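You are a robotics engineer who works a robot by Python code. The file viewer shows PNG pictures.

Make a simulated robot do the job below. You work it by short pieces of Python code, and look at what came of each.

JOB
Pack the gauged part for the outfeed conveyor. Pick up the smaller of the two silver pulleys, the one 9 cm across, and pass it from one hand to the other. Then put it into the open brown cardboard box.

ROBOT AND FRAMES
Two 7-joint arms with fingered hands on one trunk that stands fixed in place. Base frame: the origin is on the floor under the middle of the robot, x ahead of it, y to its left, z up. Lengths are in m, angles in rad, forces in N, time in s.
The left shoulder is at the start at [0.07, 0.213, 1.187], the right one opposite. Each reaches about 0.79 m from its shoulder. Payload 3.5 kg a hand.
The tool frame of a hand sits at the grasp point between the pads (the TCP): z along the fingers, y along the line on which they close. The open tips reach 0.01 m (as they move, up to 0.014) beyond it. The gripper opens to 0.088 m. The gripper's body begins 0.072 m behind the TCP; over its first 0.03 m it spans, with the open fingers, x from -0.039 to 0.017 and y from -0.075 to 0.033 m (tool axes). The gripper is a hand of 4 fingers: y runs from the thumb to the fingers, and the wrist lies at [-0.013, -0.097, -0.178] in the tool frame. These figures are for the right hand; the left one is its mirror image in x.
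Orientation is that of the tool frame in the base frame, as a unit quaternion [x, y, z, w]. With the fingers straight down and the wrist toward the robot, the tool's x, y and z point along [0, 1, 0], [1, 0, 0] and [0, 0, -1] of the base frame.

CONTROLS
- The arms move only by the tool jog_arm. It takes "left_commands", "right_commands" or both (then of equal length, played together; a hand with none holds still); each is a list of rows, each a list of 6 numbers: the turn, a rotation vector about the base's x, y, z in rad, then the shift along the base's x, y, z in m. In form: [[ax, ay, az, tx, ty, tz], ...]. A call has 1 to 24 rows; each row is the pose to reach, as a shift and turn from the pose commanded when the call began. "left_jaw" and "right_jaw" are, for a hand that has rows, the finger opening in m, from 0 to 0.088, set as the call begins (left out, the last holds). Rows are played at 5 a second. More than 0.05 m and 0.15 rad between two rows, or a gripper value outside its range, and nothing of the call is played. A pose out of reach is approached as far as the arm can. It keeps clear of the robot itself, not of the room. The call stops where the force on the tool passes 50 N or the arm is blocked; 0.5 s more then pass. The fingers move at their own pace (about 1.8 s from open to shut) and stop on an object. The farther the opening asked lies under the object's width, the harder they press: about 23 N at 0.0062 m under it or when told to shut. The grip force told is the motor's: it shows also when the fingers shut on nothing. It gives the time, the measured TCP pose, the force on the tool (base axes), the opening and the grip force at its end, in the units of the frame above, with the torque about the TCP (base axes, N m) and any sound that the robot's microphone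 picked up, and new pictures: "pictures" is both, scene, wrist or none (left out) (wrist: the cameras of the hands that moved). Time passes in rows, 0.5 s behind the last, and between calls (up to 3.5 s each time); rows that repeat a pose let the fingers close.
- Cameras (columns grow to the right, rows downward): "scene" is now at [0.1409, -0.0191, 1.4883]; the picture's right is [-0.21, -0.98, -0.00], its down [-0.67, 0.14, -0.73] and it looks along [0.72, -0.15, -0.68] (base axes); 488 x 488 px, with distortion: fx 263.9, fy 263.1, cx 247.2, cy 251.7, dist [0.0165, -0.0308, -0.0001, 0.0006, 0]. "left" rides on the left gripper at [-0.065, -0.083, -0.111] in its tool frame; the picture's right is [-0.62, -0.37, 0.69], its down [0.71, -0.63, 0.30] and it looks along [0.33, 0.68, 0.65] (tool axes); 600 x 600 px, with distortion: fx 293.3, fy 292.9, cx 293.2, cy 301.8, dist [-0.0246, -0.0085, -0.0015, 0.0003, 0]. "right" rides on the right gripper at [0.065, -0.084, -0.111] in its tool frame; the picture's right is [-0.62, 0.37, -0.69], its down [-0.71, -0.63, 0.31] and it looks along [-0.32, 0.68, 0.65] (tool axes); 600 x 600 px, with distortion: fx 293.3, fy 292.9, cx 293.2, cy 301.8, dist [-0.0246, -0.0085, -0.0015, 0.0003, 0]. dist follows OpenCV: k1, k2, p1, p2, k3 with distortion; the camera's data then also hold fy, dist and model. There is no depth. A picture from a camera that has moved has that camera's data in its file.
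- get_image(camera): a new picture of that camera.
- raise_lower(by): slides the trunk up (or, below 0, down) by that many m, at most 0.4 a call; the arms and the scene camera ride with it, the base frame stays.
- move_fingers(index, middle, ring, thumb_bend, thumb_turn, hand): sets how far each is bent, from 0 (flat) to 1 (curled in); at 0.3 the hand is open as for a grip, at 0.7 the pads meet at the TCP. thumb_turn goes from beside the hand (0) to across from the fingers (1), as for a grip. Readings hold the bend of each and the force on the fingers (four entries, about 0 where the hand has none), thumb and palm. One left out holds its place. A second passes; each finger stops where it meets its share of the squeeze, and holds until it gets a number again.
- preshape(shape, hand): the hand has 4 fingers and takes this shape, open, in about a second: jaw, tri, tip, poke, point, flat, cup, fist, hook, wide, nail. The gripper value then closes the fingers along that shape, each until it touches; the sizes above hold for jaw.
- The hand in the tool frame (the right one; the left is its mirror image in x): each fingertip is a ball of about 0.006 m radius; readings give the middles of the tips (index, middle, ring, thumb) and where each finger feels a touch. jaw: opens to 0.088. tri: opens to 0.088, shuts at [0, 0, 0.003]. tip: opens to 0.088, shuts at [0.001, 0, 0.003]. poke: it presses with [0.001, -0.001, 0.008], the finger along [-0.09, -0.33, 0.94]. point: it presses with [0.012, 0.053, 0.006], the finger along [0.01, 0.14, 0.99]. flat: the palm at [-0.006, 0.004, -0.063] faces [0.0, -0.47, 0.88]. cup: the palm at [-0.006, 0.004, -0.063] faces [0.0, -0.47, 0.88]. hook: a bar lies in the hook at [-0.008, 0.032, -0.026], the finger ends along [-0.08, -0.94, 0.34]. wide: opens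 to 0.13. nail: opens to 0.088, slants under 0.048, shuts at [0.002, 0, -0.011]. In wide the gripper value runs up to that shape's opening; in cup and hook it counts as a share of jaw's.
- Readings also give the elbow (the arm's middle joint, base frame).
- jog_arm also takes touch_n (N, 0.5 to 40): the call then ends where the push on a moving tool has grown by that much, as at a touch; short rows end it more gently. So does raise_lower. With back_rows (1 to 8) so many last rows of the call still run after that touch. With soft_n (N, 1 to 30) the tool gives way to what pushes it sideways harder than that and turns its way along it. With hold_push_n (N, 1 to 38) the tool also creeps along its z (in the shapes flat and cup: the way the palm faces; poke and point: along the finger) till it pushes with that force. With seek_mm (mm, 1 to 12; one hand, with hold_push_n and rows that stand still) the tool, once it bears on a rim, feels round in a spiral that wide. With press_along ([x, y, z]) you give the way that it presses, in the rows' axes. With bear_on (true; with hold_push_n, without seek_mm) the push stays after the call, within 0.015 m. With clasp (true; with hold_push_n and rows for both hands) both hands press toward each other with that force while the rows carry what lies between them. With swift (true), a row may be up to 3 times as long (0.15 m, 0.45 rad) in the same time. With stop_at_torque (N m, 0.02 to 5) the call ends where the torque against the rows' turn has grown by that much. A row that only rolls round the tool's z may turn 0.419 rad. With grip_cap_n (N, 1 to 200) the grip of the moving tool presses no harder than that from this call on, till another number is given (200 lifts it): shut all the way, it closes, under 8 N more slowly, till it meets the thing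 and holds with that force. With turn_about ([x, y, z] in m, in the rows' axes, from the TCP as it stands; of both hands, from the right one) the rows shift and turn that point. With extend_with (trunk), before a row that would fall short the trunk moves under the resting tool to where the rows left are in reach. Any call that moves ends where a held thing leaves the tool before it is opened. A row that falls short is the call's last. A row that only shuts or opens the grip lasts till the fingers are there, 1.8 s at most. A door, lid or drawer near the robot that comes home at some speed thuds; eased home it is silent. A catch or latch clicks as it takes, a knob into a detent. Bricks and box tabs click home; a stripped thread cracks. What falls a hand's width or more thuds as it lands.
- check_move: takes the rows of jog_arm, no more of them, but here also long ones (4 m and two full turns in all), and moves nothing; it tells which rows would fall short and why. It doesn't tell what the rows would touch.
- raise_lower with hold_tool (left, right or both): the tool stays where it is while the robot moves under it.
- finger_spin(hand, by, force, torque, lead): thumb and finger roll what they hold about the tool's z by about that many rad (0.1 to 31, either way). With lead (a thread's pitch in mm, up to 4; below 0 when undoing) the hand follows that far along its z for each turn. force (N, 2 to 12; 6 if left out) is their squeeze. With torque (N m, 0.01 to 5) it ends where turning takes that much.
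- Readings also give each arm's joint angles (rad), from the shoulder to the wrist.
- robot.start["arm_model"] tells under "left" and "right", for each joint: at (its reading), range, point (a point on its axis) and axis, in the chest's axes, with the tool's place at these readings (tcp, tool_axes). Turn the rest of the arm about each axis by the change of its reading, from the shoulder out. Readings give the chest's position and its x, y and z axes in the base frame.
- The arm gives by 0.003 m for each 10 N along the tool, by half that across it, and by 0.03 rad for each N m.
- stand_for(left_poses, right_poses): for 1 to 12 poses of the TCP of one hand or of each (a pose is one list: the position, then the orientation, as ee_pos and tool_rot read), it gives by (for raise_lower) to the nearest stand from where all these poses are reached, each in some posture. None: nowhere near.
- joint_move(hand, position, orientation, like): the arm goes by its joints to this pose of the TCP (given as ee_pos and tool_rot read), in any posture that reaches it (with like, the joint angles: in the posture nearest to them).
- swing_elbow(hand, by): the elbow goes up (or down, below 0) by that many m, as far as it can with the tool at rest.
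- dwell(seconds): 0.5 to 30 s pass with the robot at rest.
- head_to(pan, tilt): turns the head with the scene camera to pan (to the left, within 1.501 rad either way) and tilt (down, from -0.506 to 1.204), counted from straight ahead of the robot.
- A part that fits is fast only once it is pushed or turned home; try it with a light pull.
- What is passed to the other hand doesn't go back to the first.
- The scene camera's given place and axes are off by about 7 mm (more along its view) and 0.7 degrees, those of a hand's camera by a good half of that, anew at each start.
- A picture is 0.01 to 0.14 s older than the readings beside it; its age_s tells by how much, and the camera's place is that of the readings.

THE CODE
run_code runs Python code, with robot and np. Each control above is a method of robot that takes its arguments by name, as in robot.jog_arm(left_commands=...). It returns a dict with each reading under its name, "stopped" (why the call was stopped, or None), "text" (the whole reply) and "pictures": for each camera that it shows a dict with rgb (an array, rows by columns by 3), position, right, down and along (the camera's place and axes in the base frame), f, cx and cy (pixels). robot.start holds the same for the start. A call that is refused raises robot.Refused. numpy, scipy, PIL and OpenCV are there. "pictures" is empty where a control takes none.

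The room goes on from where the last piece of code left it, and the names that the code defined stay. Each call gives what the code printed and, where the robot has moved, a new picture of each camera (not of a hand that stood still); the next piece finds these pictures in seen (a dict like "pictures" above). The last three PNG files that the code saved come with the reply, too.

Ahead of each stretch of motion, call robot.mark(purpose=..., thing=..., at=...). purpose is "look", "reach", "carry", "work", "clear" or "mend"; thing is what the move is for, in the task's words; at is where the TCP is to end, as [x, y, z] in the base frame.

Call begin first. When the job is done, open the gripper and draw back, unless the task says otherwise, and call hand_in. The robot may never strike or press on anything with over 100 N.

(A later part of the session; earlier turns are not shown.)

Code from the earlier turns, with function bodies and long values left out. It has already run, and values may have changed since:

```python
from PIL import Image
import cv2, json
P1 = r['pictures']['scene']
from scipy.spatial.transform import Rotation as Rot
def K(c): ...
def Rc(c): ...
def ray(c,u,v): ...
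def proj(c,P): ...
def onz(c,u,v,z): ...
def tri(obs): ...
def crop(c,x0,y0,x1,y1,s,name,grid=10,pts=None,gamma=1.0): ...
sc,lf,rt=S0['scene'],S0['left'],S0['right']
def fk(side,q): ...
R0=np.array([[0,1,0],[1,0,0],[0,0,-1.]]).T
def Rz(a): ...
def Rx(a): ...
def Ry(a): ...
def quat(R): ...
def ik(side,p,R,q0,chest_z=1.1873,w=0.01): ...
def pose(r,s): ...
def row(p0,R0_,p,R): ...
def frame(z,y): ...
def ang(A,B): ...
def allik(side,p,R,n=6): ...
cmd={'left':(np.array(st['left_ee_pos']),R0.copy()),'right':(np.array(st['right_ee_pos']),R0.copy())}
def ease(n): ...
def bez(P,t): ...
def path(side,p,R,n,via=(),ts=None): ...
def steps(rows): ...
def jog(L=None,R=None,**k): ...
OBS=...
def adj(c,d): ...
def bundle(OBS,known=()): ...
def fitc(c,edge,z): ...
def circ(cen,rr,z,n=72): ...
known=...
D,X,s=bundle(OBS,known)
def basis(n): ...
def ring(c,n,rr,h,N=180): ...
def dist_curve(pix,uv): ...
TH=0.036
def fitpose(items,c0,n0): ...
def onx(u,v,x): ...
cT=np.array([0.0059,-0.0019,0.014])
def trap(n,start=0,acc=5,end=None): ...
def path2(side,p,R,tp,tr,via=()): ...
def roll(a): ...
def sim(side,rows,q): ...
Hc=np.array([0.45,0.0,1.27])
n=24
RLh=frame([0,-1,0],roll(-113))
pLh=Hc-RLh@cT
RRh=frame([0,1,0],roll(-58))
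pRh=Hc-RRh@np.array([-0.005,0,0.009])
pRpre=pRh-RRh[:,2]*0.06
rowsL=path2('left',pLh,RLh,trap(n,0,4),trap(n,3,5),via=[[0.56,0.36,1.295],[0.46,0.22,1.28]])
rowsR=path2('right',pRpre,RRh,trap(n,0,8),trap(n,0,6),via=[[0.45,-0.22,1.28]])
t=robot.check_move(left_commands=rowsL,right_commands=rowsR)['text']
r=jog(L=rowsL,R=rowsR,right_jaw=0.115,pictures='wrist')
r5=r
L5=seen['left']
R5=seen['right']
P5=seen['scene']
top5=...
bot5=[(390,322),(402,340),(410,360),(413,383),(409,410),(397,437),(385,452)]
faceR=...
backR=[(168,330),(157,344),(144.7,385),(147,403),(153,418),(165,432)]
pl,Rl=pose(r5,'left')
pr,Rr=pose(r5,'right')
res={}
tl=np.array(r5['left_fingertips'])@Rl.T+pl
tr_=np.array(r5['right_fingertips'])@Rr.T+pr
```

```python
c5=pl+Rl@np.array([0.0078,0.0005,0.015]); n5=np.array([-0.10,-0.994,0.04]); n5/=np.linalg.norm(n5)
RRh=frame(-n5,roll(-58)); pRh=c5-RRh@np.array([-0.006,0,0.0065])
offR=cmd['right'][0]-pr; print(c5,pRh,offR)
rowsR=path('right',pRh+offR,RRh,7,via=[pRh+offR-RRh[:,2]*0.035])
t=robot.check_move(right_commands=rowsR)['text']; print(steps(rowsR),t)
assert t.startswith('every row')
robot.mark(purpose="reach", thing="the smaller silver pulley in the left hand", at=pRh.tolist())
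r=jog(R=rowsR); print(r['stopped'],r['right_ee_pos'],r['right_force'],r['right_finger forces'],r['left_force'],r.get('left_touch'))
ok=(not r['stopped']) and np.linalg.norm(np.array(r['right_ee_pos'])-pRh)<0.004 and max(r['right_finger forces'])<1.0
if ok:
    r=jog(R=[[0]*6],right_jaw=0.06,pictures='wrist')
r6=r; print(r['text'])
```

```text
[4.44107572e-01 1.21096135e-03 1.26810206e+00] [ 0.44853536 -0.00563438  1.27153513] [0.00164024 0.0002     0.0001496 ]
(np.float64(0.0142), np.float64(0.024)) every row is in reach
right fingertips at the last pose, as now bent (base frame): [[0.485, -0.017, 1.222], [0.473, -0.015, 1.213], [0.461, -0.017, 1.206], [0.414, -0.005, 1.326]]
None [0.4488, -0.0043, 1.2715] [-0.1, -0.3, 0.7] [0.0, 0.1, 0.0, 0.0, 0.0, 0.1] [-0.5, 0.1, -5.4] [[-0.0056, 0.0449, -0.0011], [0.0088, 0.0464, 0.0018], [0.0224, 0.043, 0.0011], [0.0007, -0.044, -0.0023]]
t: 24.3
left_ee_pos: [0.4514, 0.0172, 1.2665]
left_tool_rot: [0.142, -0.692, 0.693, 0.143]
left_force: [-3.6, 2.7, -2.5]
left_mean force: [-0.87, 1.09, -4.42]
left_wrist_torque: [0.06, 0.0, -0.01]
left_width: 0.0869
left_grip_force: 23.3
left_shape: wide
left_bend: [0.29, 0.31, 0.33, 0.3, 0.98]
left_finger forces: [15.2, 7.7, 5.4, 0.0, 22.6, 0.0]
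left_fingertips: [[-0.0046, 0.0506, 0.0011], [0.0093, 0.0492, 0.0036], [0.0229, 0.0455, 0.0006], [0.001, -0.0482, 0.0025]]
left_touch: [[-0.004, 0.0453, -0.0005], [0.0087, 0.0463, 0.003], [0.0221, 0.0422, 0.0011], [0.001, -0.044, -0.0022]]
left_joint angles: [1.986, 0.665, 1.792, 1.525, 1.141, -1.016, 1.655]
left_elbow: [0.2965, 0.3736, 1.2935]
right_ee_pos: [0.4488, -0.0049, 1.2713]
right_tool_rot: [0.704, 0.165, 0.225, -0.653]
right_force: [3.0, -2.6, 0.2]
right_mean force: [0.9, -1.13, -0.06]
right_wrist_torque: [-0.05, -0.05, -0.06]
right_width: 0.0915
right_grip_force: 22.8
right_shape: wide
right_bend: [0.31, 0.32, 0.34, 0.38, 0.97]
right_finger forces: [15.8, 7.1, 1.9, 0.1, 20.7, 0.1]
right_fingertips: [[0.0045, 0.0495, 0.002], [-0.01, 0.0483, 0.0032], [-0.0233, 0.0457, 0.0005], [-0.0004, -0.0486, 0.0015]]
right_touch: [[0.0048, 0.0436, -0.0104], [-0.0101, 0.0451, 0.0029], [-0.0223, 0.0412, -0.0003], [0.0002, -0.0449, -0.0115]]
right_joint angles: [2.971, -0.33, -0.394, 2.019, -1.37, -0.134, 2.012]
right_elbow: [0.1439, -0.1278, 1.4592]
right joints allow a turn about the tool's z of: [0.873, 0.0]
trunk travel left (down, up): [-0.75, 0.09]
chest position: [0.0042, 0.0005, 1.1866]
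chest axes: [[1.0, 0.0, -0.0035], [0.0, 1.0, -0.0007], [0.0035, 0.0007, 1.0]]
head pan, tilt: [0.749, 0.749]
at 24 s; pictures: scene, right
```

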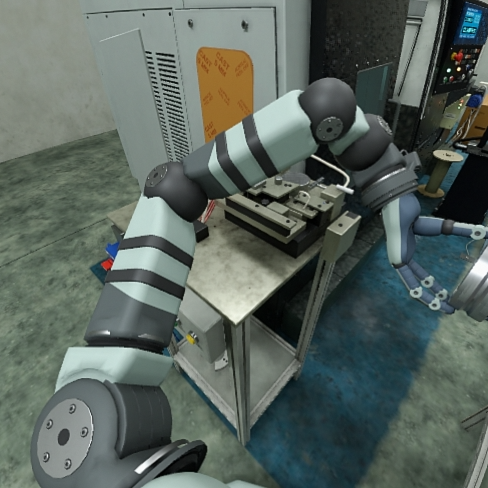

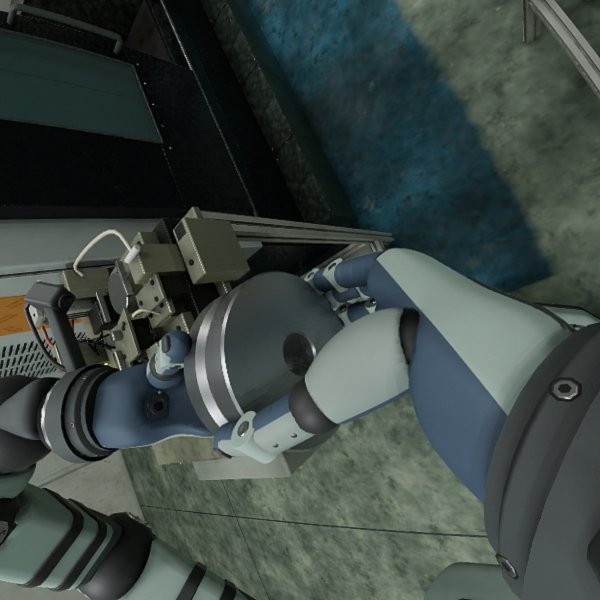

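```python
R6=seen['right']
pLout=cmd['left'][0]+np.array([0.0,0.12,0.0])
tp=np.r_[0,0,0,ease(8)]
rowsL=path('left',pLout,cmd['left'][1],0,ts=tp)
t=robot.check_move(left_commands=rowsL)['text']; print(steps(rowsL),t)
assert t.startswith('every row')
robot.mark(purpose="clear", thing="the smaller silver pulley, now in the right hand", at=pLout.tolist())
r=jog(L=rowsL,left_jaw=0.115,pictures='wrist'); r7=r
print(r['text'])
R7=robot.get_image(camera='right')
print(R7.keys())
```

```text
(np.float64(0.023), np.float64(0.0)) every row is in reach
left fingertips at the last pose, as now bent (base frame): [[0.437, 0.133, 1.218], [0.425, 0.132, 1.225], [0.413, 0.134, 1.233], [0.47, 0.133, 1.311]]
t: 28.5
left_ee_pos: [0.452, 0.1359, 1.2655]
left_tool_rot: [0.141, -0.692, 0.694, 0.143]
left_force: [0.3, -1.0, -0.8]
left_wrist_torque: [0.0, 0.0, 0.0]
left_width: 0.1154
left_grip_force: 0.1
left_shape: wide
left_bend: [0.2, 0.21, 0.19, 0.0, 1.0]
left_finger forces: [0.0, 0.1, 0.0, 0.0, 0.0, 0.0]
left_fingertips: [[-0.0058, 0.0627, -0.008], [0.0087, 0.0638, -0.0047], [0.0232, 0.0642, -0.0083], [0.0006, -0.0636, -0.007]]
left_joint angles: [2.3, 0.831, 1.288, 1.442, 1.206, -1.349, 1.297]
left_elbow: [0.2383, 0.4125, 1.3258]
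right_ee_pos: [0.4471, -0.0026, 1.2711]
right_tool_rot: [0.704, 0.166, 0.223, -0.653]
right_force: [0.0, 0.1, 0.1]
right_wrist_torque: [-0.05, -0.04, 0.01]
right_width: 0.082
right_grip_force: 23.2
right_shape: wide
right_bend: [0.28, 0.3, 0.33, 0.39, 0.97]
right_finger forces: [22.5, 9.0, 5.8, 0.0, 30.8, 0.0]
right_fingertips: [[0.0048, 0.0516, 0.0013], [-0.0103, 0.0506, 0.0024], [-0.0235, 0.0469, -0.0003], [0.0007, -0.0482, 0.0019]]
right_touch: [[0.0053, 0.046, -0.0069], [-0.0098, 0.0474, 0.0031], [-0.0223, 0.0442, 0.0001], [0.0014, -0.0424, -0.0108]]
right_joint angles: [2.969, -0.332, -0.393, 2.023, -1.37, -0.131, 2.009]
right_elbow: [0.1424, -0.1273, 1.4623]
left joints allow a turn about the tool's z of: [4.363, -1.745]
trunk travel left (down, up): [-0.75, 0.09]
chest position: [0.005, 0.0001, 1.1883]
chest axes: [[1.0, 0.0, -0.0032], [0.0, 1.0, -0.0012], [0.0032, 0.0012, 1.0]]
head pan, tilt: [0.749, 0.749]
dict_keys(['stopped', 'text', 'taken', 'pictures'])
at 28 s; pictures: scene, right, left
```

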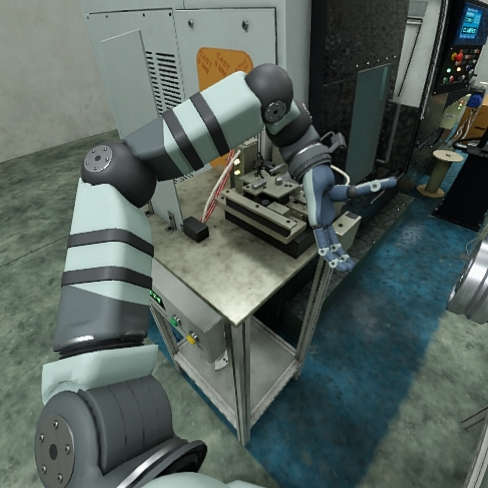

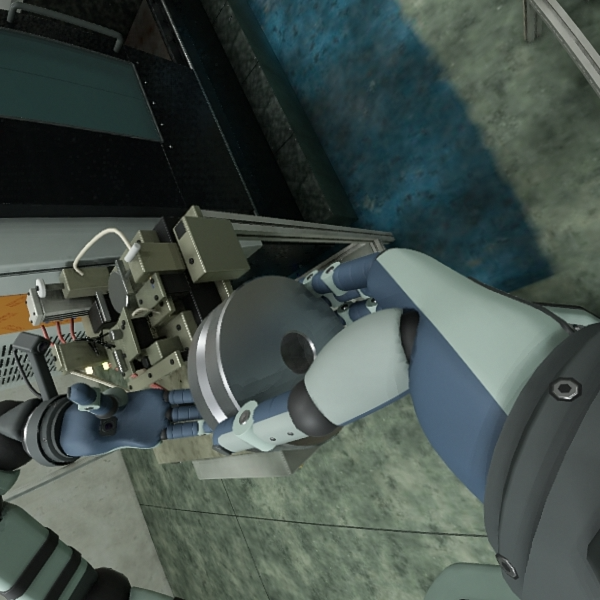

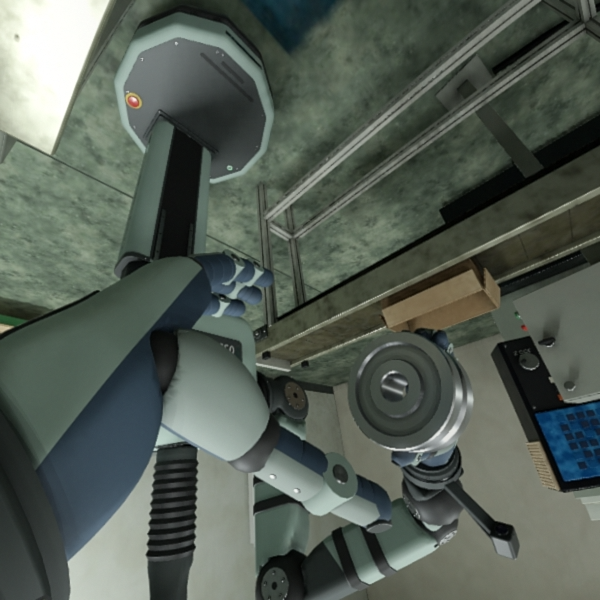

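```python
L7=seen['left'];R7=seen['right']
crop(R7,170,260,370,480,4.5,'a.png',grid=10,gamma=0.7)
crop(L7,330,240,600,520,3.6,'b.png',grid=20,gamma=0.8)
crop(rt,270,440,520,600,3.8,'c.png',grid=20,gamma=0.8)
print('selector',tri([(rt,332,487),(L5,543,333),(L7,548,342)]))
print('knob',tri([(rt,393,498),(L5,569,381),(L7,570,385)]))
```

```text
selector (array([ 0.55058644, -0.68621092,  1.11119611]), [0.0007719592440101277, 0.002428632419872868, 0.002254762751379631])
knob (array([ 0.55070945, -0.69850445,  1.217969  ]), [0.00010118212008983431, 0.0018851149638115432, 0.001904126859112849])
at 28 s; pictures: a.png, b.png, c.png
```

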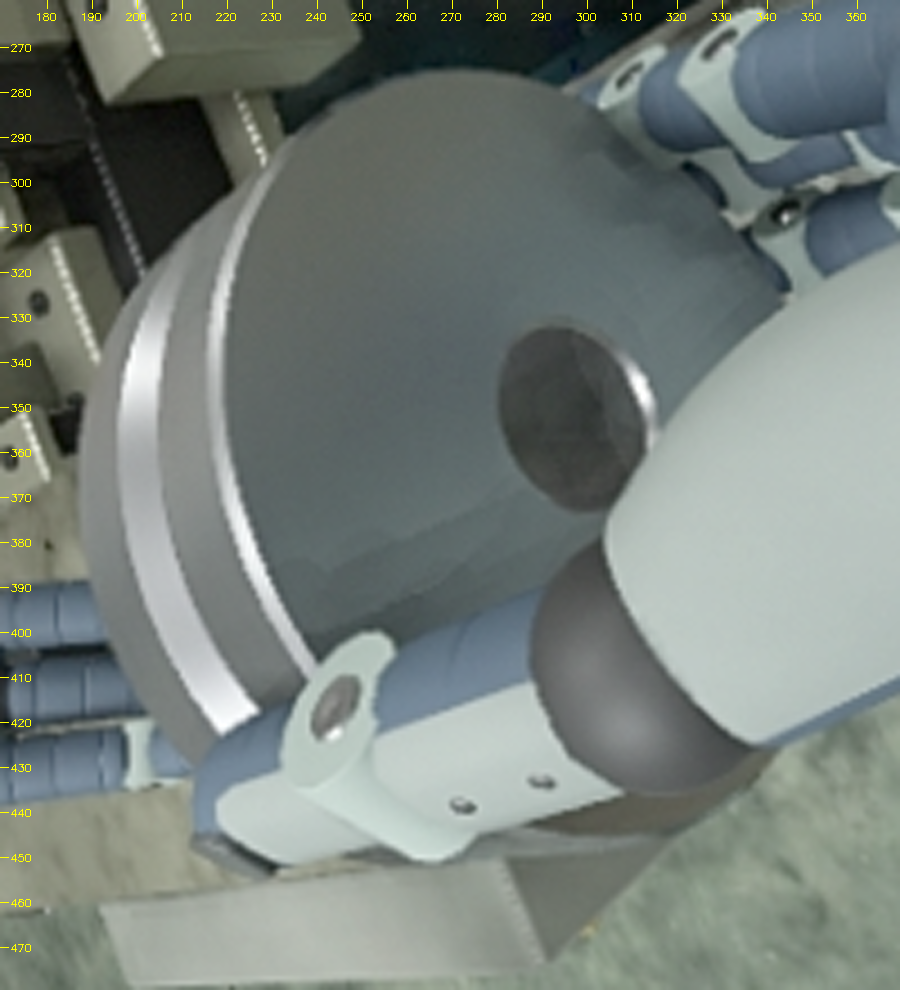

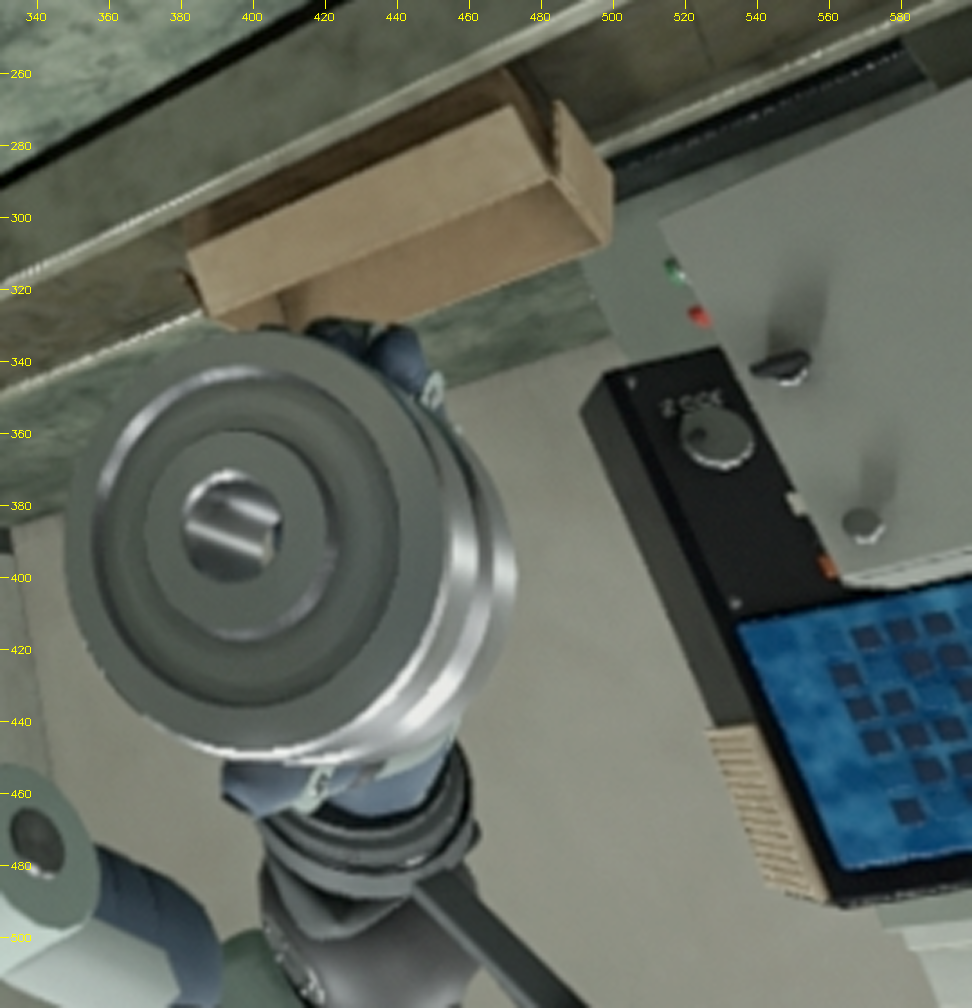

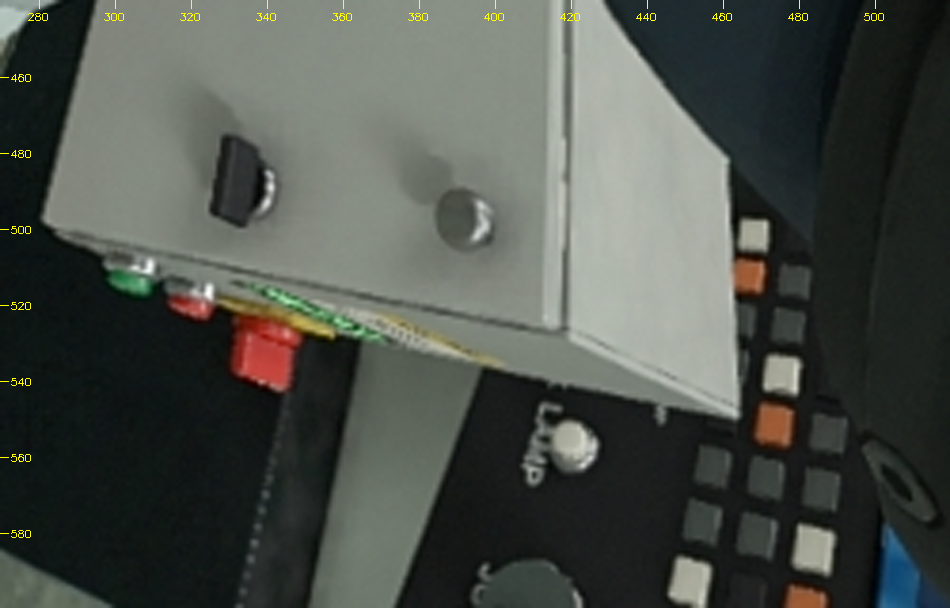

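```python
for k in('anv1','anv2','pcorner'): OBS.pop(k,None)
OBS['rimFL'].append(('l',L7,483,289)); OBS['flap'].append(('l',L7,472,269.3)); OBS['rimFR'].append(('l',L7,497,305.5))
OBS['rimNL']=[('s',sc,487,375.5),('l',L7,389,327.3)]
OBS['flapN']=[('s',sc,466,387.5),('l',L7,382,310)]
OBS['knob']=[('r',rt,391,496.5),('l',L7,569,385)]
OBS['cab corner']=[('r',rt,281.5,497.5),('l',L7,512.5,301),('s',sc,469,264)]
D2,X2,s=bundle(OBS,known)
for t in D2: print(t,(D2[t][:3]*1000).round(1),np.degrees(D2[t][3:]).round(2))
for k in('rimFL','rimFR','floorFR','rimNL','flap','flapN','cab corner','knob'): print(k,X2[k].round(4))
print('rms',np.sqrt(np.mean(s.fun[18:]**2))*.7)
faceR=[(240,286),(255,277.5),(272,274.3),(288,276.7),(300,282),(322,297),(343,322),(228,298),(219,318),(215.8,342),(218.5,368),(226,392),(237,410),(339,434),(322,444)]
backR=[(207,313),(195,329),(188,352),(187.5,372),(192,395),(202,415),(212,428)]
pr,Rr=pose(r7,'right')
farL=[(398,331.5),(375,339),(357,356),(348.5,380),(350,405),(361,428),(380,445),(405,451),(430,444),(447,424),(455,395)]
nearL=[(459,361),(469,378),(473,398),(469,418),(457,438)]
for nm,items in {'R':[(adj(R7,D2['r']),faceR,0.045,-TH/2),(adj(R7,D2['r']),backR,0.045,TH/2)],'Rraw':[(R7,faceR,0.045,-TH/2),(R7,backR,0.045,TH/2)],'L':[(adj(L7,D2['l']),farL,0.045,TH/2),(adj(L7,D2['l']),nearL,0.045,-TH/2)]}.items():
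    c,nn,e=fitpose(items,pr+Rr@[-0.005,0,0.008],Rr[:,2]); print(nm,((c-pr)@Rr).round(4),(nn@Rr).round(3),round(e,2))
```

```text
s [ 2.4 -7.1 -3.9] [-0.14 -0.7  -0.1 ]
l [-4.3 -4.   7.1] [-0.57  0.53  0.35]
r [ 1.1  1.6 -1.9] [-0.21 -0.   -0.27]
rimFL [ 0.4875 -0.4865  1.0044]
rimFR [ 0.489  -0.6415  0.9989]
floorFR [ 0.4859 -0.6372  0.91  ]
rimNL [ 0.2455 -0.484   1.0054]
flap [ 0.4846 -0.4682  0.9554]
flapN [ 0.246  -0.47    0.9562]
cab corner [ 0.5225 -0.7151  0.9744]
knob [ 0.547  -0.6929  1.2223]
rms 0.45003622925884434
R [-0.0077  0.0022  0.0111] [-0.137  0.004  0.99 ] 0.86
Rraw [-0.006   0.0046  0.0127] [-0.133  0.008  0.991] 0.86
L [-0.0097  0.0016  0.0052] [-0.12  -0.099  0.988] 0.35
at 28 s; pictures: none, as the robot has not moved
```

```python
cR=np.array([-0.0075,0.002,0.010]); nR=np.array([-0.13,-0.01,0.99]); nR/=np.linalg.norm(nR)
def level(Rn,n):
    v=Rn@n; ax=np.cross(v,[0,0,-1.]); a=np.arcsin(np.linalg.norm(ax))
    return Rot.from_rotvec(ax/np.linalg.norm(ax)*a).as_matrix()@Rn
BC=np.array([0.368,-0.563])
for yaw in (0,-15,-25):
    Rb=level(Rz(yaw)@R0,nR); ph=np.r_[BC,1.08]-Rb@cR
    rowsR=path2('right',ph,Rb,trap(24,0,6),trap(24,0,5,22),via=[[0.44,-0.25,1.26],[0.37,-0.55,1.24]])
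    print(yaw,steps(rowsR),robot.check_move(right_commands=rowsR)['text'])
    print(robot.check_move(right_commands=rowsR[1::2]+[row(*cmd['right'],ph-[0,0,0.16],Rb)])['text'])
q=sim('right',rowsR,r7['right_joint angles'])
print(ik('right',ph-[0,0,0.155],Rb,q))
```

```text
0 (np.float64(0.0425), np.float64(0.102)) every row is in reach
right fingertips at the last pose, as now bent (base frame): [[0.416, -0.551, 1.092], [0.414, -0.566, 1.088], [0.411, -0.58, 1.089], [0.316, -0.555, 1.089]]
every row is in reach
right fingertips at the last pose, as now bent (base frame): [[0.416, -0.551, 0.932], [0.414, -0.566, 0.928], [0.411, -0.58, 0.929], [0.316, -0.555, 0.929]]
-15 (np.float64(0.0425), np.float64(0.095)) every row is in reach
right fingertips at the last pose, as now bent (base frame): [[0.417, -0.565, 1.092], [0.411, -0.578, 1.088], [0.405, -0.591, 1.089], [0.319, -0.542, 1.089]]
every row is in reach
right fingertips at the last pose, as now bent (base frame): [[0.417, -0.565, 0.932], [0.411, -0.578, 0.928], [0.405, -0.591, 0.929], [0.319, -0.542, 0.929]]
-25 (np.float64(0.0425), np.float64(0.092)) every row is in reach
right fingertips at the last pose, as now bent (base frame): [[0.416, -0.573, 1.092], [0.408, -0.586, 1.088], [0.399, -0.597, 1.089], [0.324, -0.535, 1.089]]
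every row is in reach
right fingertips at the last pose, as now bent (base frame): [[0.416, -0.573, 0.932], [0.408, -0.586, 0.928], [0.399, -0.597, 0.929], [0.324, -0.535, 0.929]]
right 2 [ 0.449 -0.027  1.271] [ 2.96 -0.3  -0.45  2.   -1.38 -0.21  1.96] 0.0 0.01 [ 0.14 -0.14  1.46] g [-0.55  0.83  0.1 ]
right 5 [ 0.441 -0.131  1.265] [ 2.93 -0.17 -0.68  1.92 -1.41 -0.5   1.68] 0.0 0.03 [ 0.15 -0.18  1.47] g [-0.59  0.74  0.32]
right 8 [ 0.425 -0.256  1.253] [ 2.89 -0.03 -0.93  1.78 -1.4  -0.71  1.34] 0.0 0.06 [ 0.16 -0.23  1.47] g [-0.57  0.61  0.55]
right 11 [ 0.406 -0.37   1.233] [ 2.82  0.09 -1.15  1.65 -1.36 -0.76  0.96] 0.0 0.1 [ 0.17 -0.26  1.46] g [-0.51  0.45  0.74]
right 14 [ 0.388 -0.465  1.201] [ 2.73  0.18 -1.33  1.6  -1.29 -0.64  0.54] 0.0 0.18 [ 0.19 -0.29  1.45] g [-0.39  0.27  0.88]
right 17 [ 0.374 -0.53   1.155] [ 2.62  0.23 -1.44  1.68 -1.2  -0.38  0.13] 0.0 0.26 [ 0.21 -0.31  1.43] g [-0.22  0.08  0.97]
right 20 [ 0.369 -0.555  1.104] [ 2.53  0.28 -1.44  1.78 -1.15 -0.16 -0.11] 0.0 0.32 [ 0.23 -0.32  1.41] g [-0.13 -0.01  0.99]
right 23 [ 0.369 -0.557  1.091] [ 2.51  0.3  -1.42  1.79 -1.14 -0.13 -0.13] 0.0 0.33 [ 0.23 -0.33  1.41] g [-0.13 -0.01  0.99]
(array([ 2.2245    ,  0.53292265, -1.14210226,  1.8161777 , -1.02720012,
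        0.20768277, -0.31300447]), np.float64(1.01682702452862e-05), np.float64(6.164818303193893e-05), np.float64(0.4388798759706569))
at 28 s; pictures: scene
```

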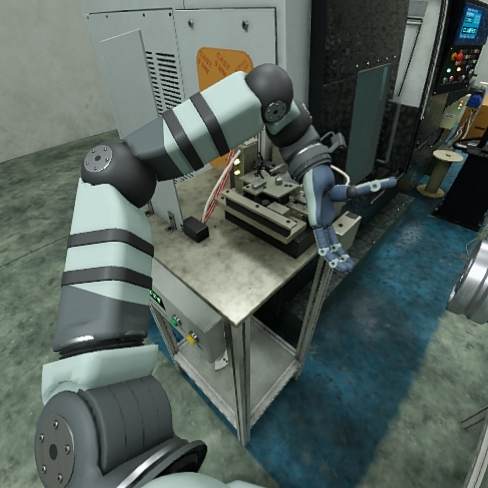

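```python
Rb=level(Rz(-10)@R0,nR); ph=np.r_[BC,1.075]-Rb@cR
rowsR=path2('right',ph,Rb,trap(24,0,7),trap(24,0,6,23),via=[[0.44,-0.22,1.26],[0.37,-0.55,1.25]])
t=robot.check_move(right_commands=rowsR)['text']; print(steps(rowsR),t)
assert t.startswith('every row')
robot.mark(purpose="carry", thing="the smaller silver pulley, into the cardboard box", at=[float(ph[0]),float(ph[1]),0.937])
r=jog(R=rowsR,pictures='wrist'); r8=r
print(r['text']); print(ph,quat(Rb))
```

```text
(np.float64(0.0438), np.float64(0.097)) every row is in reach
right fingertips at the last pose, as now bent (base frame): [[0.417, -0.56, 1.087], [0.412, -0.574, 1.083], [0.407, -0.588, 1.084], [0.318, -0.547, 1.084]]
t: 34.3
left_ee_pos: [0.4529, 0.1334, 1.2653]
left_tool_rot: [0.142, -0.692, 0.693, 0.143]
left_force: [-0.5, -0.1, 0.0]
left_wrist_torque: [0.01, 0.05, 0.01]
left_width: 0.1154
left_grip_force: 0.0
left_shape: wide
left_bend: [0.2, 0.21, 0.19, 0.0, 1.0]
left_finger forces: [0.0, 0.1, 0.0, 0.0, 0.1, 0.1]
left_fingertips: [[-0.0058, 0.0627, -0.008], [0.0087, 0.0638, -0.0047], [0.0232, 0.0642, -0.0083], [0.0006, -0.0636, -0.007]]
left_joint angles: [2.302, 0.829, 1.286, 1.44, 1.206, -1.351, 1.297]
left_elbow: [0.2394, 0.4132, 1.3261]
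right_ee_pos: [0.3647, -0.5567, 1.0881]
right_tool_rot: [0.764, 0.641, 0.053, -0.038]
right_force: [0.0, -0.2, 0.4]
right_wrist_torque: [-0.01, 0.03, 0.01]
right_width: 0.0807
right_grip_force: 22.8
right_shape: wide
right_bend: [0.31, 0.31, 0.33, 0.37, 0.98]
right_finger forces: [14.7, 7.4, 5.3, 0.0, 26.8, 0.0]
right_fingertips: [[0.0042, 0.0493, 0.0018], [-0.0097, 0.0494, 0.0039], [-0.0228, 0.0475, 0.001], [-0.0017, -0.0477, 0.0006]]
right_touch: [[0.0039, 0.0454, -0.007], [-0.0086, 0.0455, 0.0029], [-0.0215, 0.0428, 0.0005], [-0.0008, -0.0437, -0.0087]]
right_joint angles: [2.616, 0.428, -1.356, 1.686, -1.155, -0.293, -0.351]
right_elbow: [0.2031, -0.3627, 1.4049]
right joints allow a turn about the tool's z of: [3.665, -1.047]
trunk travel left (down, up): [-0.75, 0.09]
chest position: [0.0028, -0.0006, 1.1861]
chest axes: [[1.0, 0.0, -0.0031], [0.0, 1.0, 0.0011], [0.0031, -0.0011, 1.0]]
head pan, tilt: [0.749, 0.749]
[ 0.36699246 -0.5565921   1.08587077] [0.7644030871819781, 0.6414103485251721, 0.05319783803493676, -0.03808772951866499]
at 34 s; pictures: scene, right, left
```

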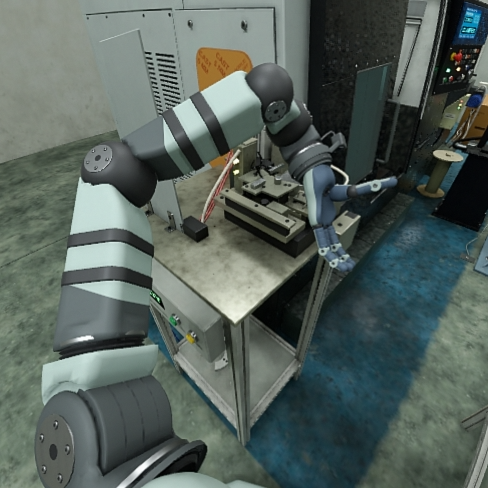

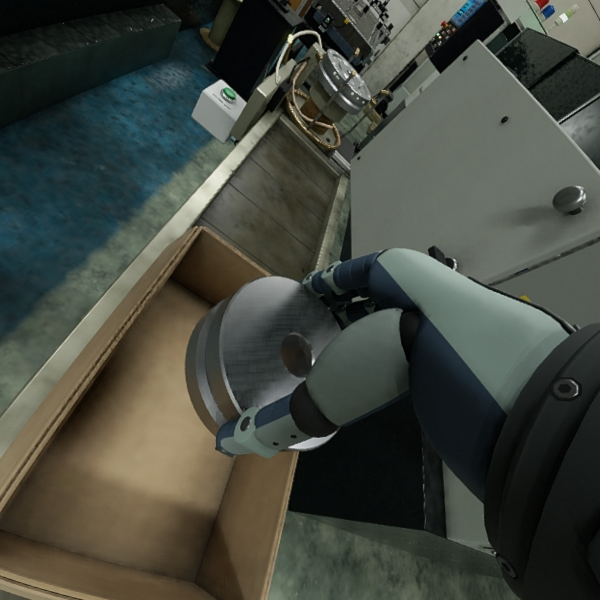

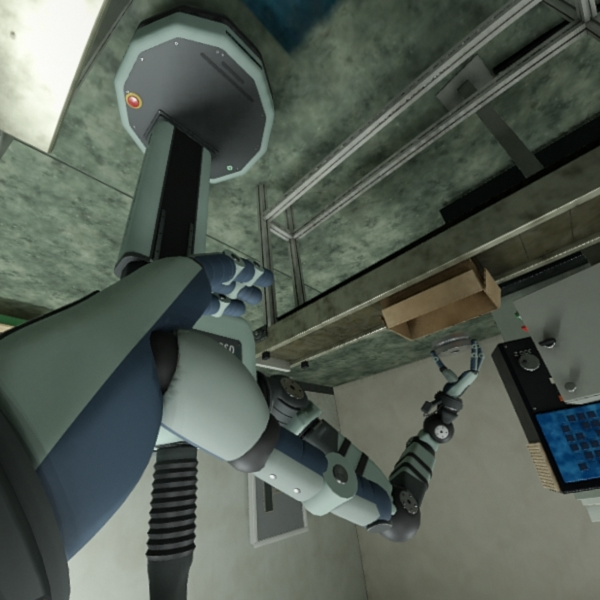

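```python
R8=seen['right']; R8a=adj(R8,D2['r'])
def seg(a,b,n=25): return np.linspace(a,b,n)
FL,FR,NL=X2['rimFL'],X2['rimFR'],X2['rimNL']; NR=NL+FR-FL
fl=lambda p:np.r_[p[:2],0.908]
P=np.vstack([seg(FL,FR),seg(FL,NL),seg(NL,NR),seg(FR,NR),seg(fl(FL),fl(FR)),seg(fl(FL),fl(NL)),seg(fl(NL),fl(NR)),seg(fl(FR),fl(NR))])
crop(R8,0,200,400,600,2.5,'a.png',grid=20,pts=proj(R8a,P),gamma=0.75)
crop(R8,170,260,370,480,4.5,'b.png',grid=10,gamma=0.7)
```

```text
at 34 s; pictures: a.png, b.png
```

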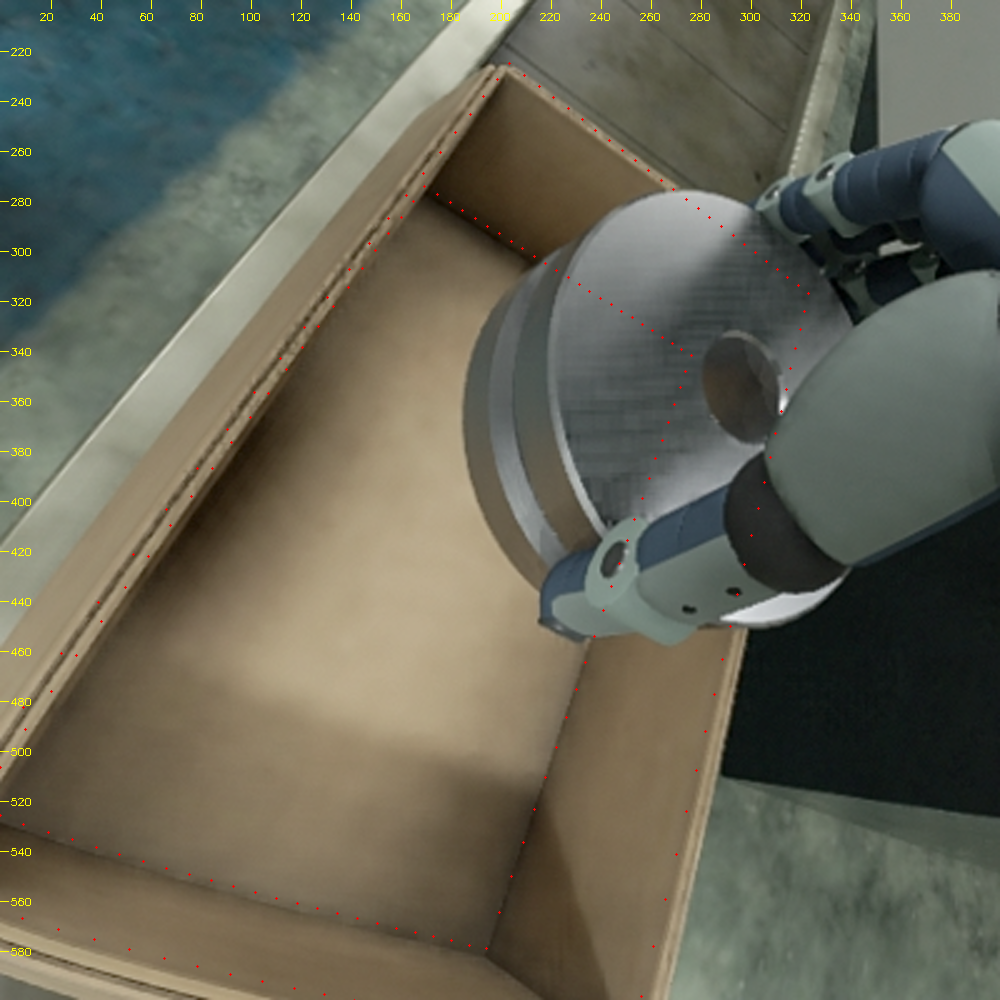

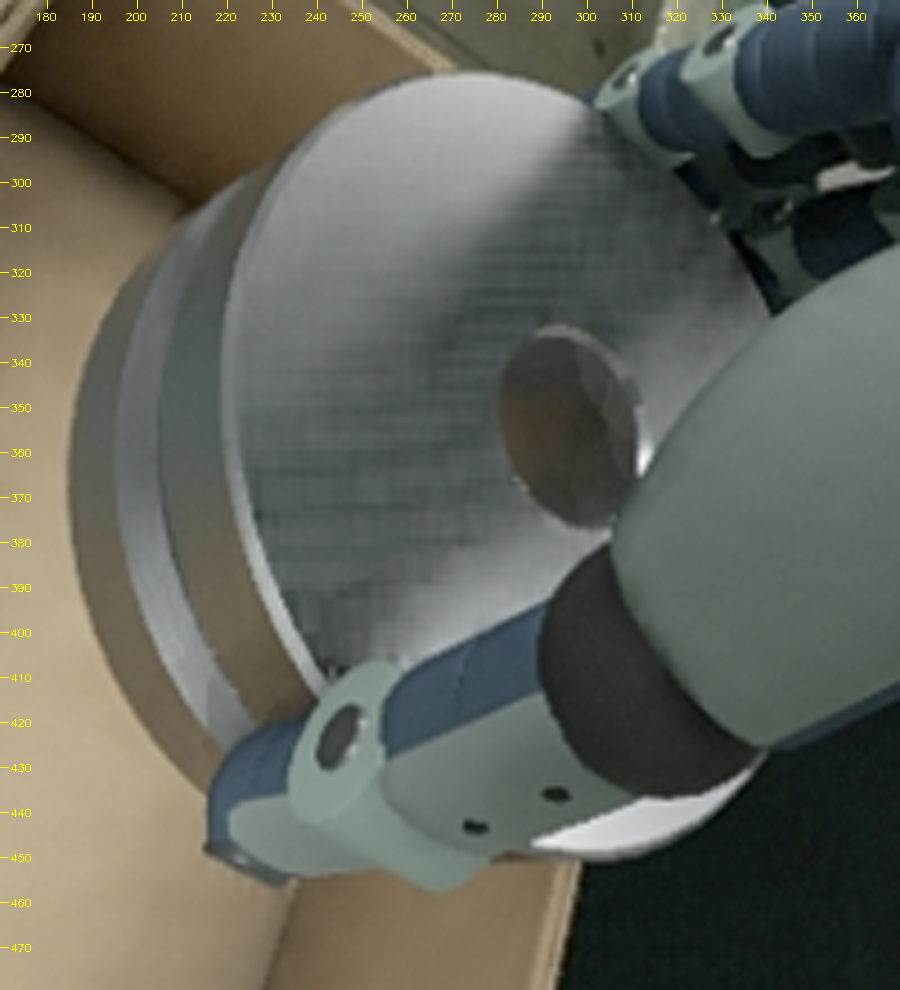

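```python
faceR=[(240,287.5),(255,279),(273,275.3),(288,277.5),(300,282.5),(322,300),(341,328),(229,301),(221,321),(218.3,345),(221,371),(229,396),(240,414),(339,428),(322,444.5),(303,450.5)]
backR=[(207,309),(194,326),(186.5,349),(184.7,370),(189,395),(199,417),(213,434)]
pr,Rr=pose(r8,'right')
c,nn,e=fitpose([(R8a,faceR,0.045,-TH/2),(R8a,backR,0.045,TH/2)],pr+Rr@cR,Rr@nR)
cR2=(c-pr)@Rr; nR2=nn@Rr; print(cR2.round(4),nR2.round(3),e,c.round(4),nn.round(3))
assert e<1.5 and nn[2]<-0.99
Rb2=level(Rb,nR2); offR=cmd['right'][0]-pr
BC=np.array([0.368,-0.565])
p_low=np.r_[BC,0.908+TH/2+0.018]-Rb2@cR2
rowsR=path('right',p_low+offR*[1,1,0],Rb2,9)
t=robot.check_move(right_commands=rowsR)['text']; print(steps(rowsR),t)
assert t.startswith('every row')
r=jog(R=rowsR); print(r['stopped'],r['right_ee_pos'],p_low,r['right_force'],r.get('right_touch'))
if not r['stopped'] and np.linalg.norm(r['right_force'])<4:
    rowsR=[[0,0,0,0,0,-0.003*i] for i in range(1,13)]
    r=jog(R=rowsR,touch_n=4,pictures='wrist')
r9=r; print(r['text'])
```

```text
[-0.0065  0.0009  0.0114] [-0.062 -0.009  0.998] 0.6071820781395305 [ 0.3648 -0.5617  1.076 ] [ 0.012  0.067 -0.998]
(np.float64(0.0226), np.float64(0.012)) every row is in reach
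right fingertips at the last pose, as now bent (base frame): [[0.417, -0.562, 0.955], [0.415, -0.576, 0.952], [0.411, -0.589, 0.954], [0.321, -0.551, 0.954]]
None [0.3677, -0.5576, 0.9552] [ 0.36802634 -0.55917805  0.95573806] [-1.0, 0.2, 0.7] [[0.0051, 0.0452, -0.007], [-0.0086, 0.0456, 0.0025], [-0.0219, 0.0435, 0.0004], [0.0011, -0.0441, -0.0074]]
t: 39.2
left_ee_pos: [0.4509, 0.1344, 1.2656]
left_tool_rot: [0.141, -0.692, 0.693, 0.144]
left_force: [-0.1, 0.2, 0.1]
left_wrist_torque: [0.0, -0.03, 0.0]
left_width: 0.1154
left_grip_force: 0.1
left_shape: wide
left_bend: [0.2, 0.21, 0.19, 0.0, 1.0]
left_finger forces: [0.0, 0.0, 0.0, 0.1, 0.0, 0.0]
left_fingertips: [[-0.0058, 0.0627, -0.008], [0.0087, 0.0638, -0.0047], [0.0232, 0.0642, -0.0083], [0.0006, -0.0636, -0.007]]
left_joint angles: [2.302, 0.827, 1.286, 1.438, 1.206, -1.351, 1.297]
left_elbow: [0.2389, 0.4099, 1.3258]
right_ee_pos: [0.3685, -0.5568, 0.9345]
right_tool_rot: [0.765, 0.643, 0.032, -0.014]
right_force: [0.4, -0.5, 0.6]
right_wrist_torque: [-0.04, -0.08, -0.02]
right_width: 0.0792
right_grip_force: 23.3
right_shape: wide
right_bend: [0.32, 0.32, 0.34, 0.36, 0.98]
right_finger forces: [13.6, 7.3, 4.0, 0.0, 23.5, 0.0]
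right_fingertips: [[0.0052, 0.0481, 0.0036], [-0.0091, 0.0485, 0.0029], [-0.0235, 0.0462, 0.0024], [-0.0009, -0.0489, 0.0016]]
right_touch: [[0.0052, 0.0441, -0.0067], [-0.0092, 0.0447, 0.0028], [-0.0224, 0.0418, 0.0017], [-0.0004, -0.0441, -0.0094]]
right_joint angles: [2.32, 0.628, -1.094, 1.745, -1.004, 0.063, -0.602]
right_elbow: [0.2404, -0.4065, 1.3272]
right joints allow a turn about the tool's z of: [4.887, -3.142]
trunk travel left (down, up): [-0.75, 0.09]
chest position: [0.0024, -0.0001, 1.1861]
chest axes: [[1.0, 0.0, -0.0027], [0.0, 1.0, 0.0006], [0.0027, -0.0006, 1.0]]
head pan, tilt: [0.749, 0.749]
stopped in row 11 (right hand): the force on the tool changed by as much as was asked; the commanded pose now lies on the row's line, as far along as the tool got
at 39 s; pictures: scene, right
```

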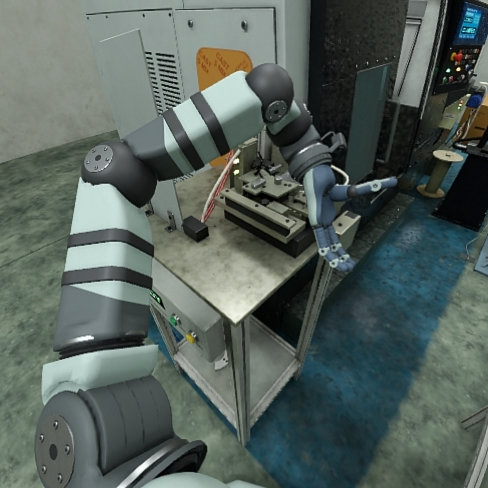

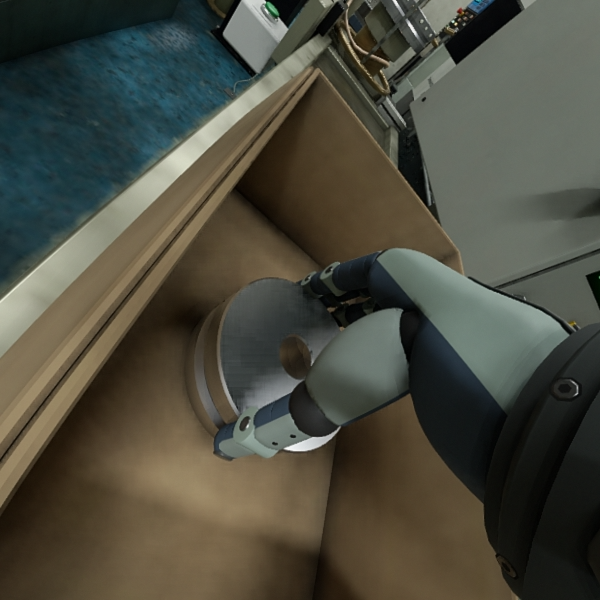

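```python
p0,Rn=cmd['right']; pup=p0+np.array([-0.01,0.01,0.20])
rowsR=path('right',pup,Rn,0,via=[p0+[0,0,0.10]],ts=np.r_[0,0,0,0,ease(11)])
t=robot.check_move(right_commands=rowsR)['text']; print(steps(rowsR),t)
assert t.startswith('every row')
robot.mark(purpose="clear", thing="the smaller silver pulley in the cardboard box", at=pup.tolist())
r=jog(R=rowsR,right_jaw=0.115,pictures='both'); r10=r
print(r['text'])
L10=robot.get_image(camera='left')['pictures']['left']
```

```text
(np.float64(0.0285), np.float64(0.0)) every row is in reach
right fingertips at the last pose, as now bent (base frame): [[0.406, -0.552, 1.129], [0.404, -0.566, 1.128], [0.4, -0.579, 1.128], [0.31, -0.541, 1.13]]
t: 44.6
left_ee_pos: [0.4509, 0.1346, 1.2658]
left_tool_rot: [0.142, -0.692, 0.693, 0.143]
left_force: [0.3, -0.2, -0.1]
left_wrist_torque: [-0.01, 0.01, -0.02]
left_width: 0.1154
left_grip_force: 0.1
left_shape: wide
left_bend: [0.2, 0.21, 0.19, 0.0, 1.0]
left_finger forces: [0.1, 0.1, 0.0, 0.1, 0.0, 0.0]
left_fingertips: [[-0.0058, 0.0627, -0.008], [0.0087, 0.0638, -0.0047], [0.0232, 0.0642, -0.0083], [0.0006, -0.0636, -0.007]]
left_joint angles: [2.302, 0.827, 1.285, 1.438, 1.206, -1.351, 1.297]
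left_elbow: [0.2389, 0.4099, 1.3258]
right_ee_pos: [0.3586, -0.5482, 1.1307]
right_tool_rot: [0.766, 0.642, 0.028, -0.016]
right_force: [-0.7, -0.2, -0.5]
right_wrist_torque: [0.01, 0.0, -0.02]
right_width: 0.1161
right_grip_force: 0.0
right_shape: wide
right_bend: [0.2, 0.21, 0.19, 0.0, 1.0]
right_finger forces: [0.1, 0.0, 0.0, 0.0, 0.1, 0.1]
right_fingertips: [[0.0063, 0.0632, -0.0076], [-0.0102, 0.0636, -0.0049], [-0.023, 0.0637, -0.0087], [0.0001, -0.0635, -0.0063]]
right_joint angles: [2.695, 0.312, -1.396, 1.728, -1.129, -0.354, -0.346]
right_elbow: [0.1929, -0.3303, 1.4299]
right joints allow a turn about the tool's z of: [3.665, -1.047]
trunk travel left (down, up): [-0.75, 0.09]
chest position: [0.0025, -0.0005, 1.1869]
chest axes: [[1.0, 0.0, -0.0026], [0.0, 1.0, 0.0004], [0.0026, -0.0004, 1.0]]
head pan, tilt: [0.749, 0.749]
at 45 s; pictures: scene, right
```

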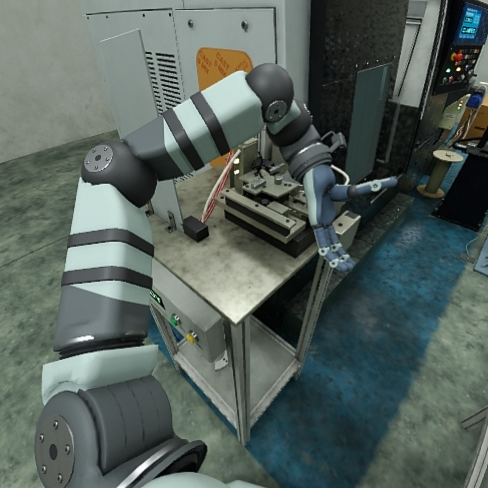

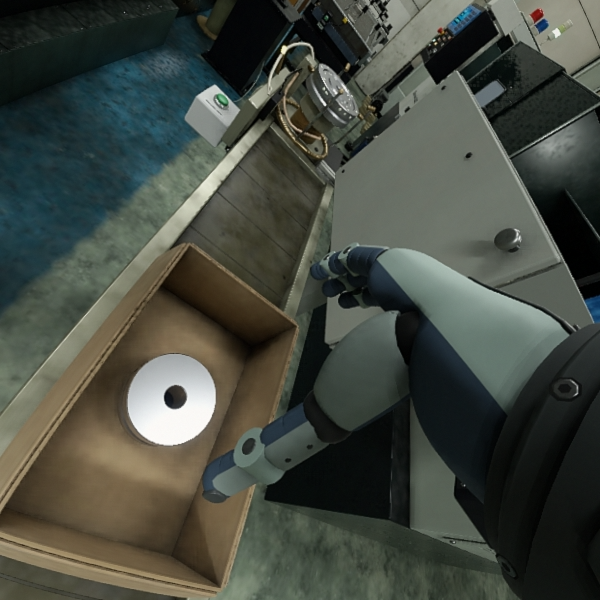

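```python
R10=seen['right']; R10a=adj(R10,D2['r'])
pts=np.vstack([proj(R10a,P),proj(R10a,circ([0.368,-0.563],0.045,0.941,36))])
crop(R10,0,220,380,600,2.5,'a.png',grid=20,pts=pts)
Image.fromarray(np.hstack([cv2.resize(c['rgb'][100:260,220:380],None,fx=3,fy=3,interpolation=cv2.INTER_CUBIC) for c in (P1,seen['scene'])])).save('b.png')
print('big pulley centre',tri([(adj(sc,D2['s']),331.3,159.6),(adj(R8,D2['r']),340,66)]))
```

```text
big pulley centre (array([ 1.02249254, -0.51164518,  1.06417927]), [0.00762683659481466, 0.007626836594814598])
at 45 s; pictures: a.png, b.png
```

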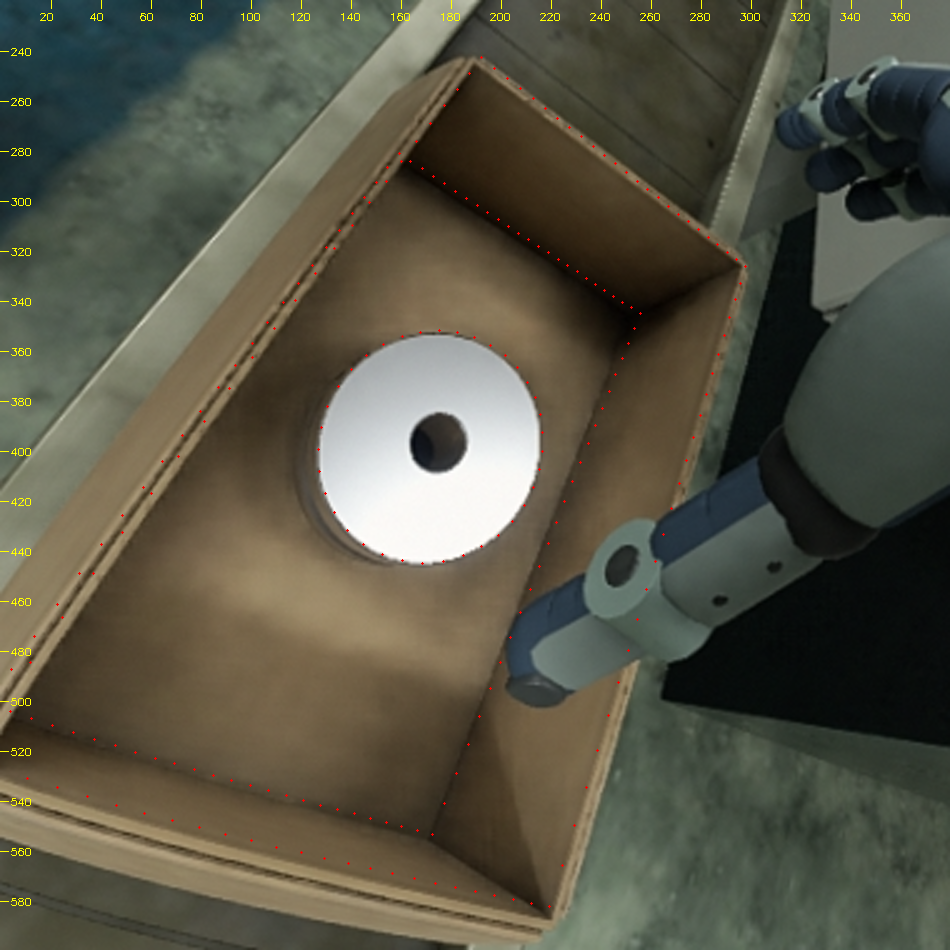

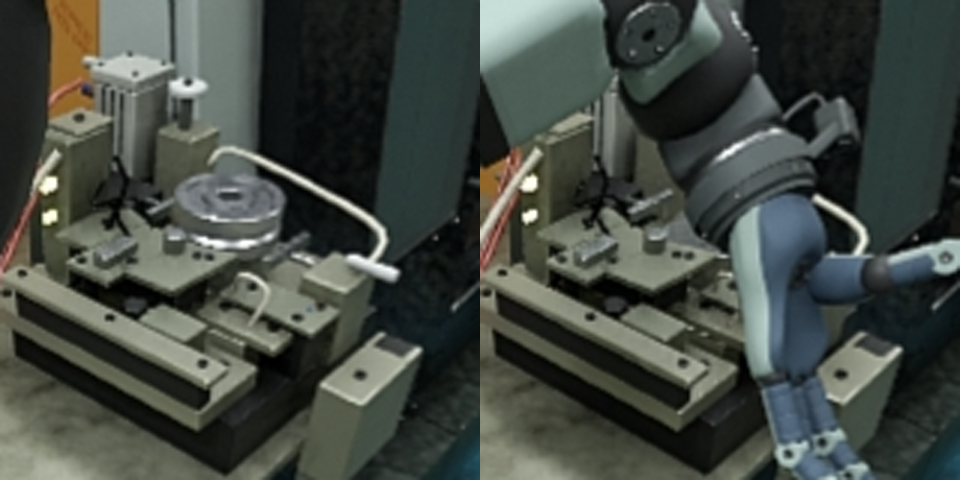

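Request:
hand_in()

```text
Handed in.
```

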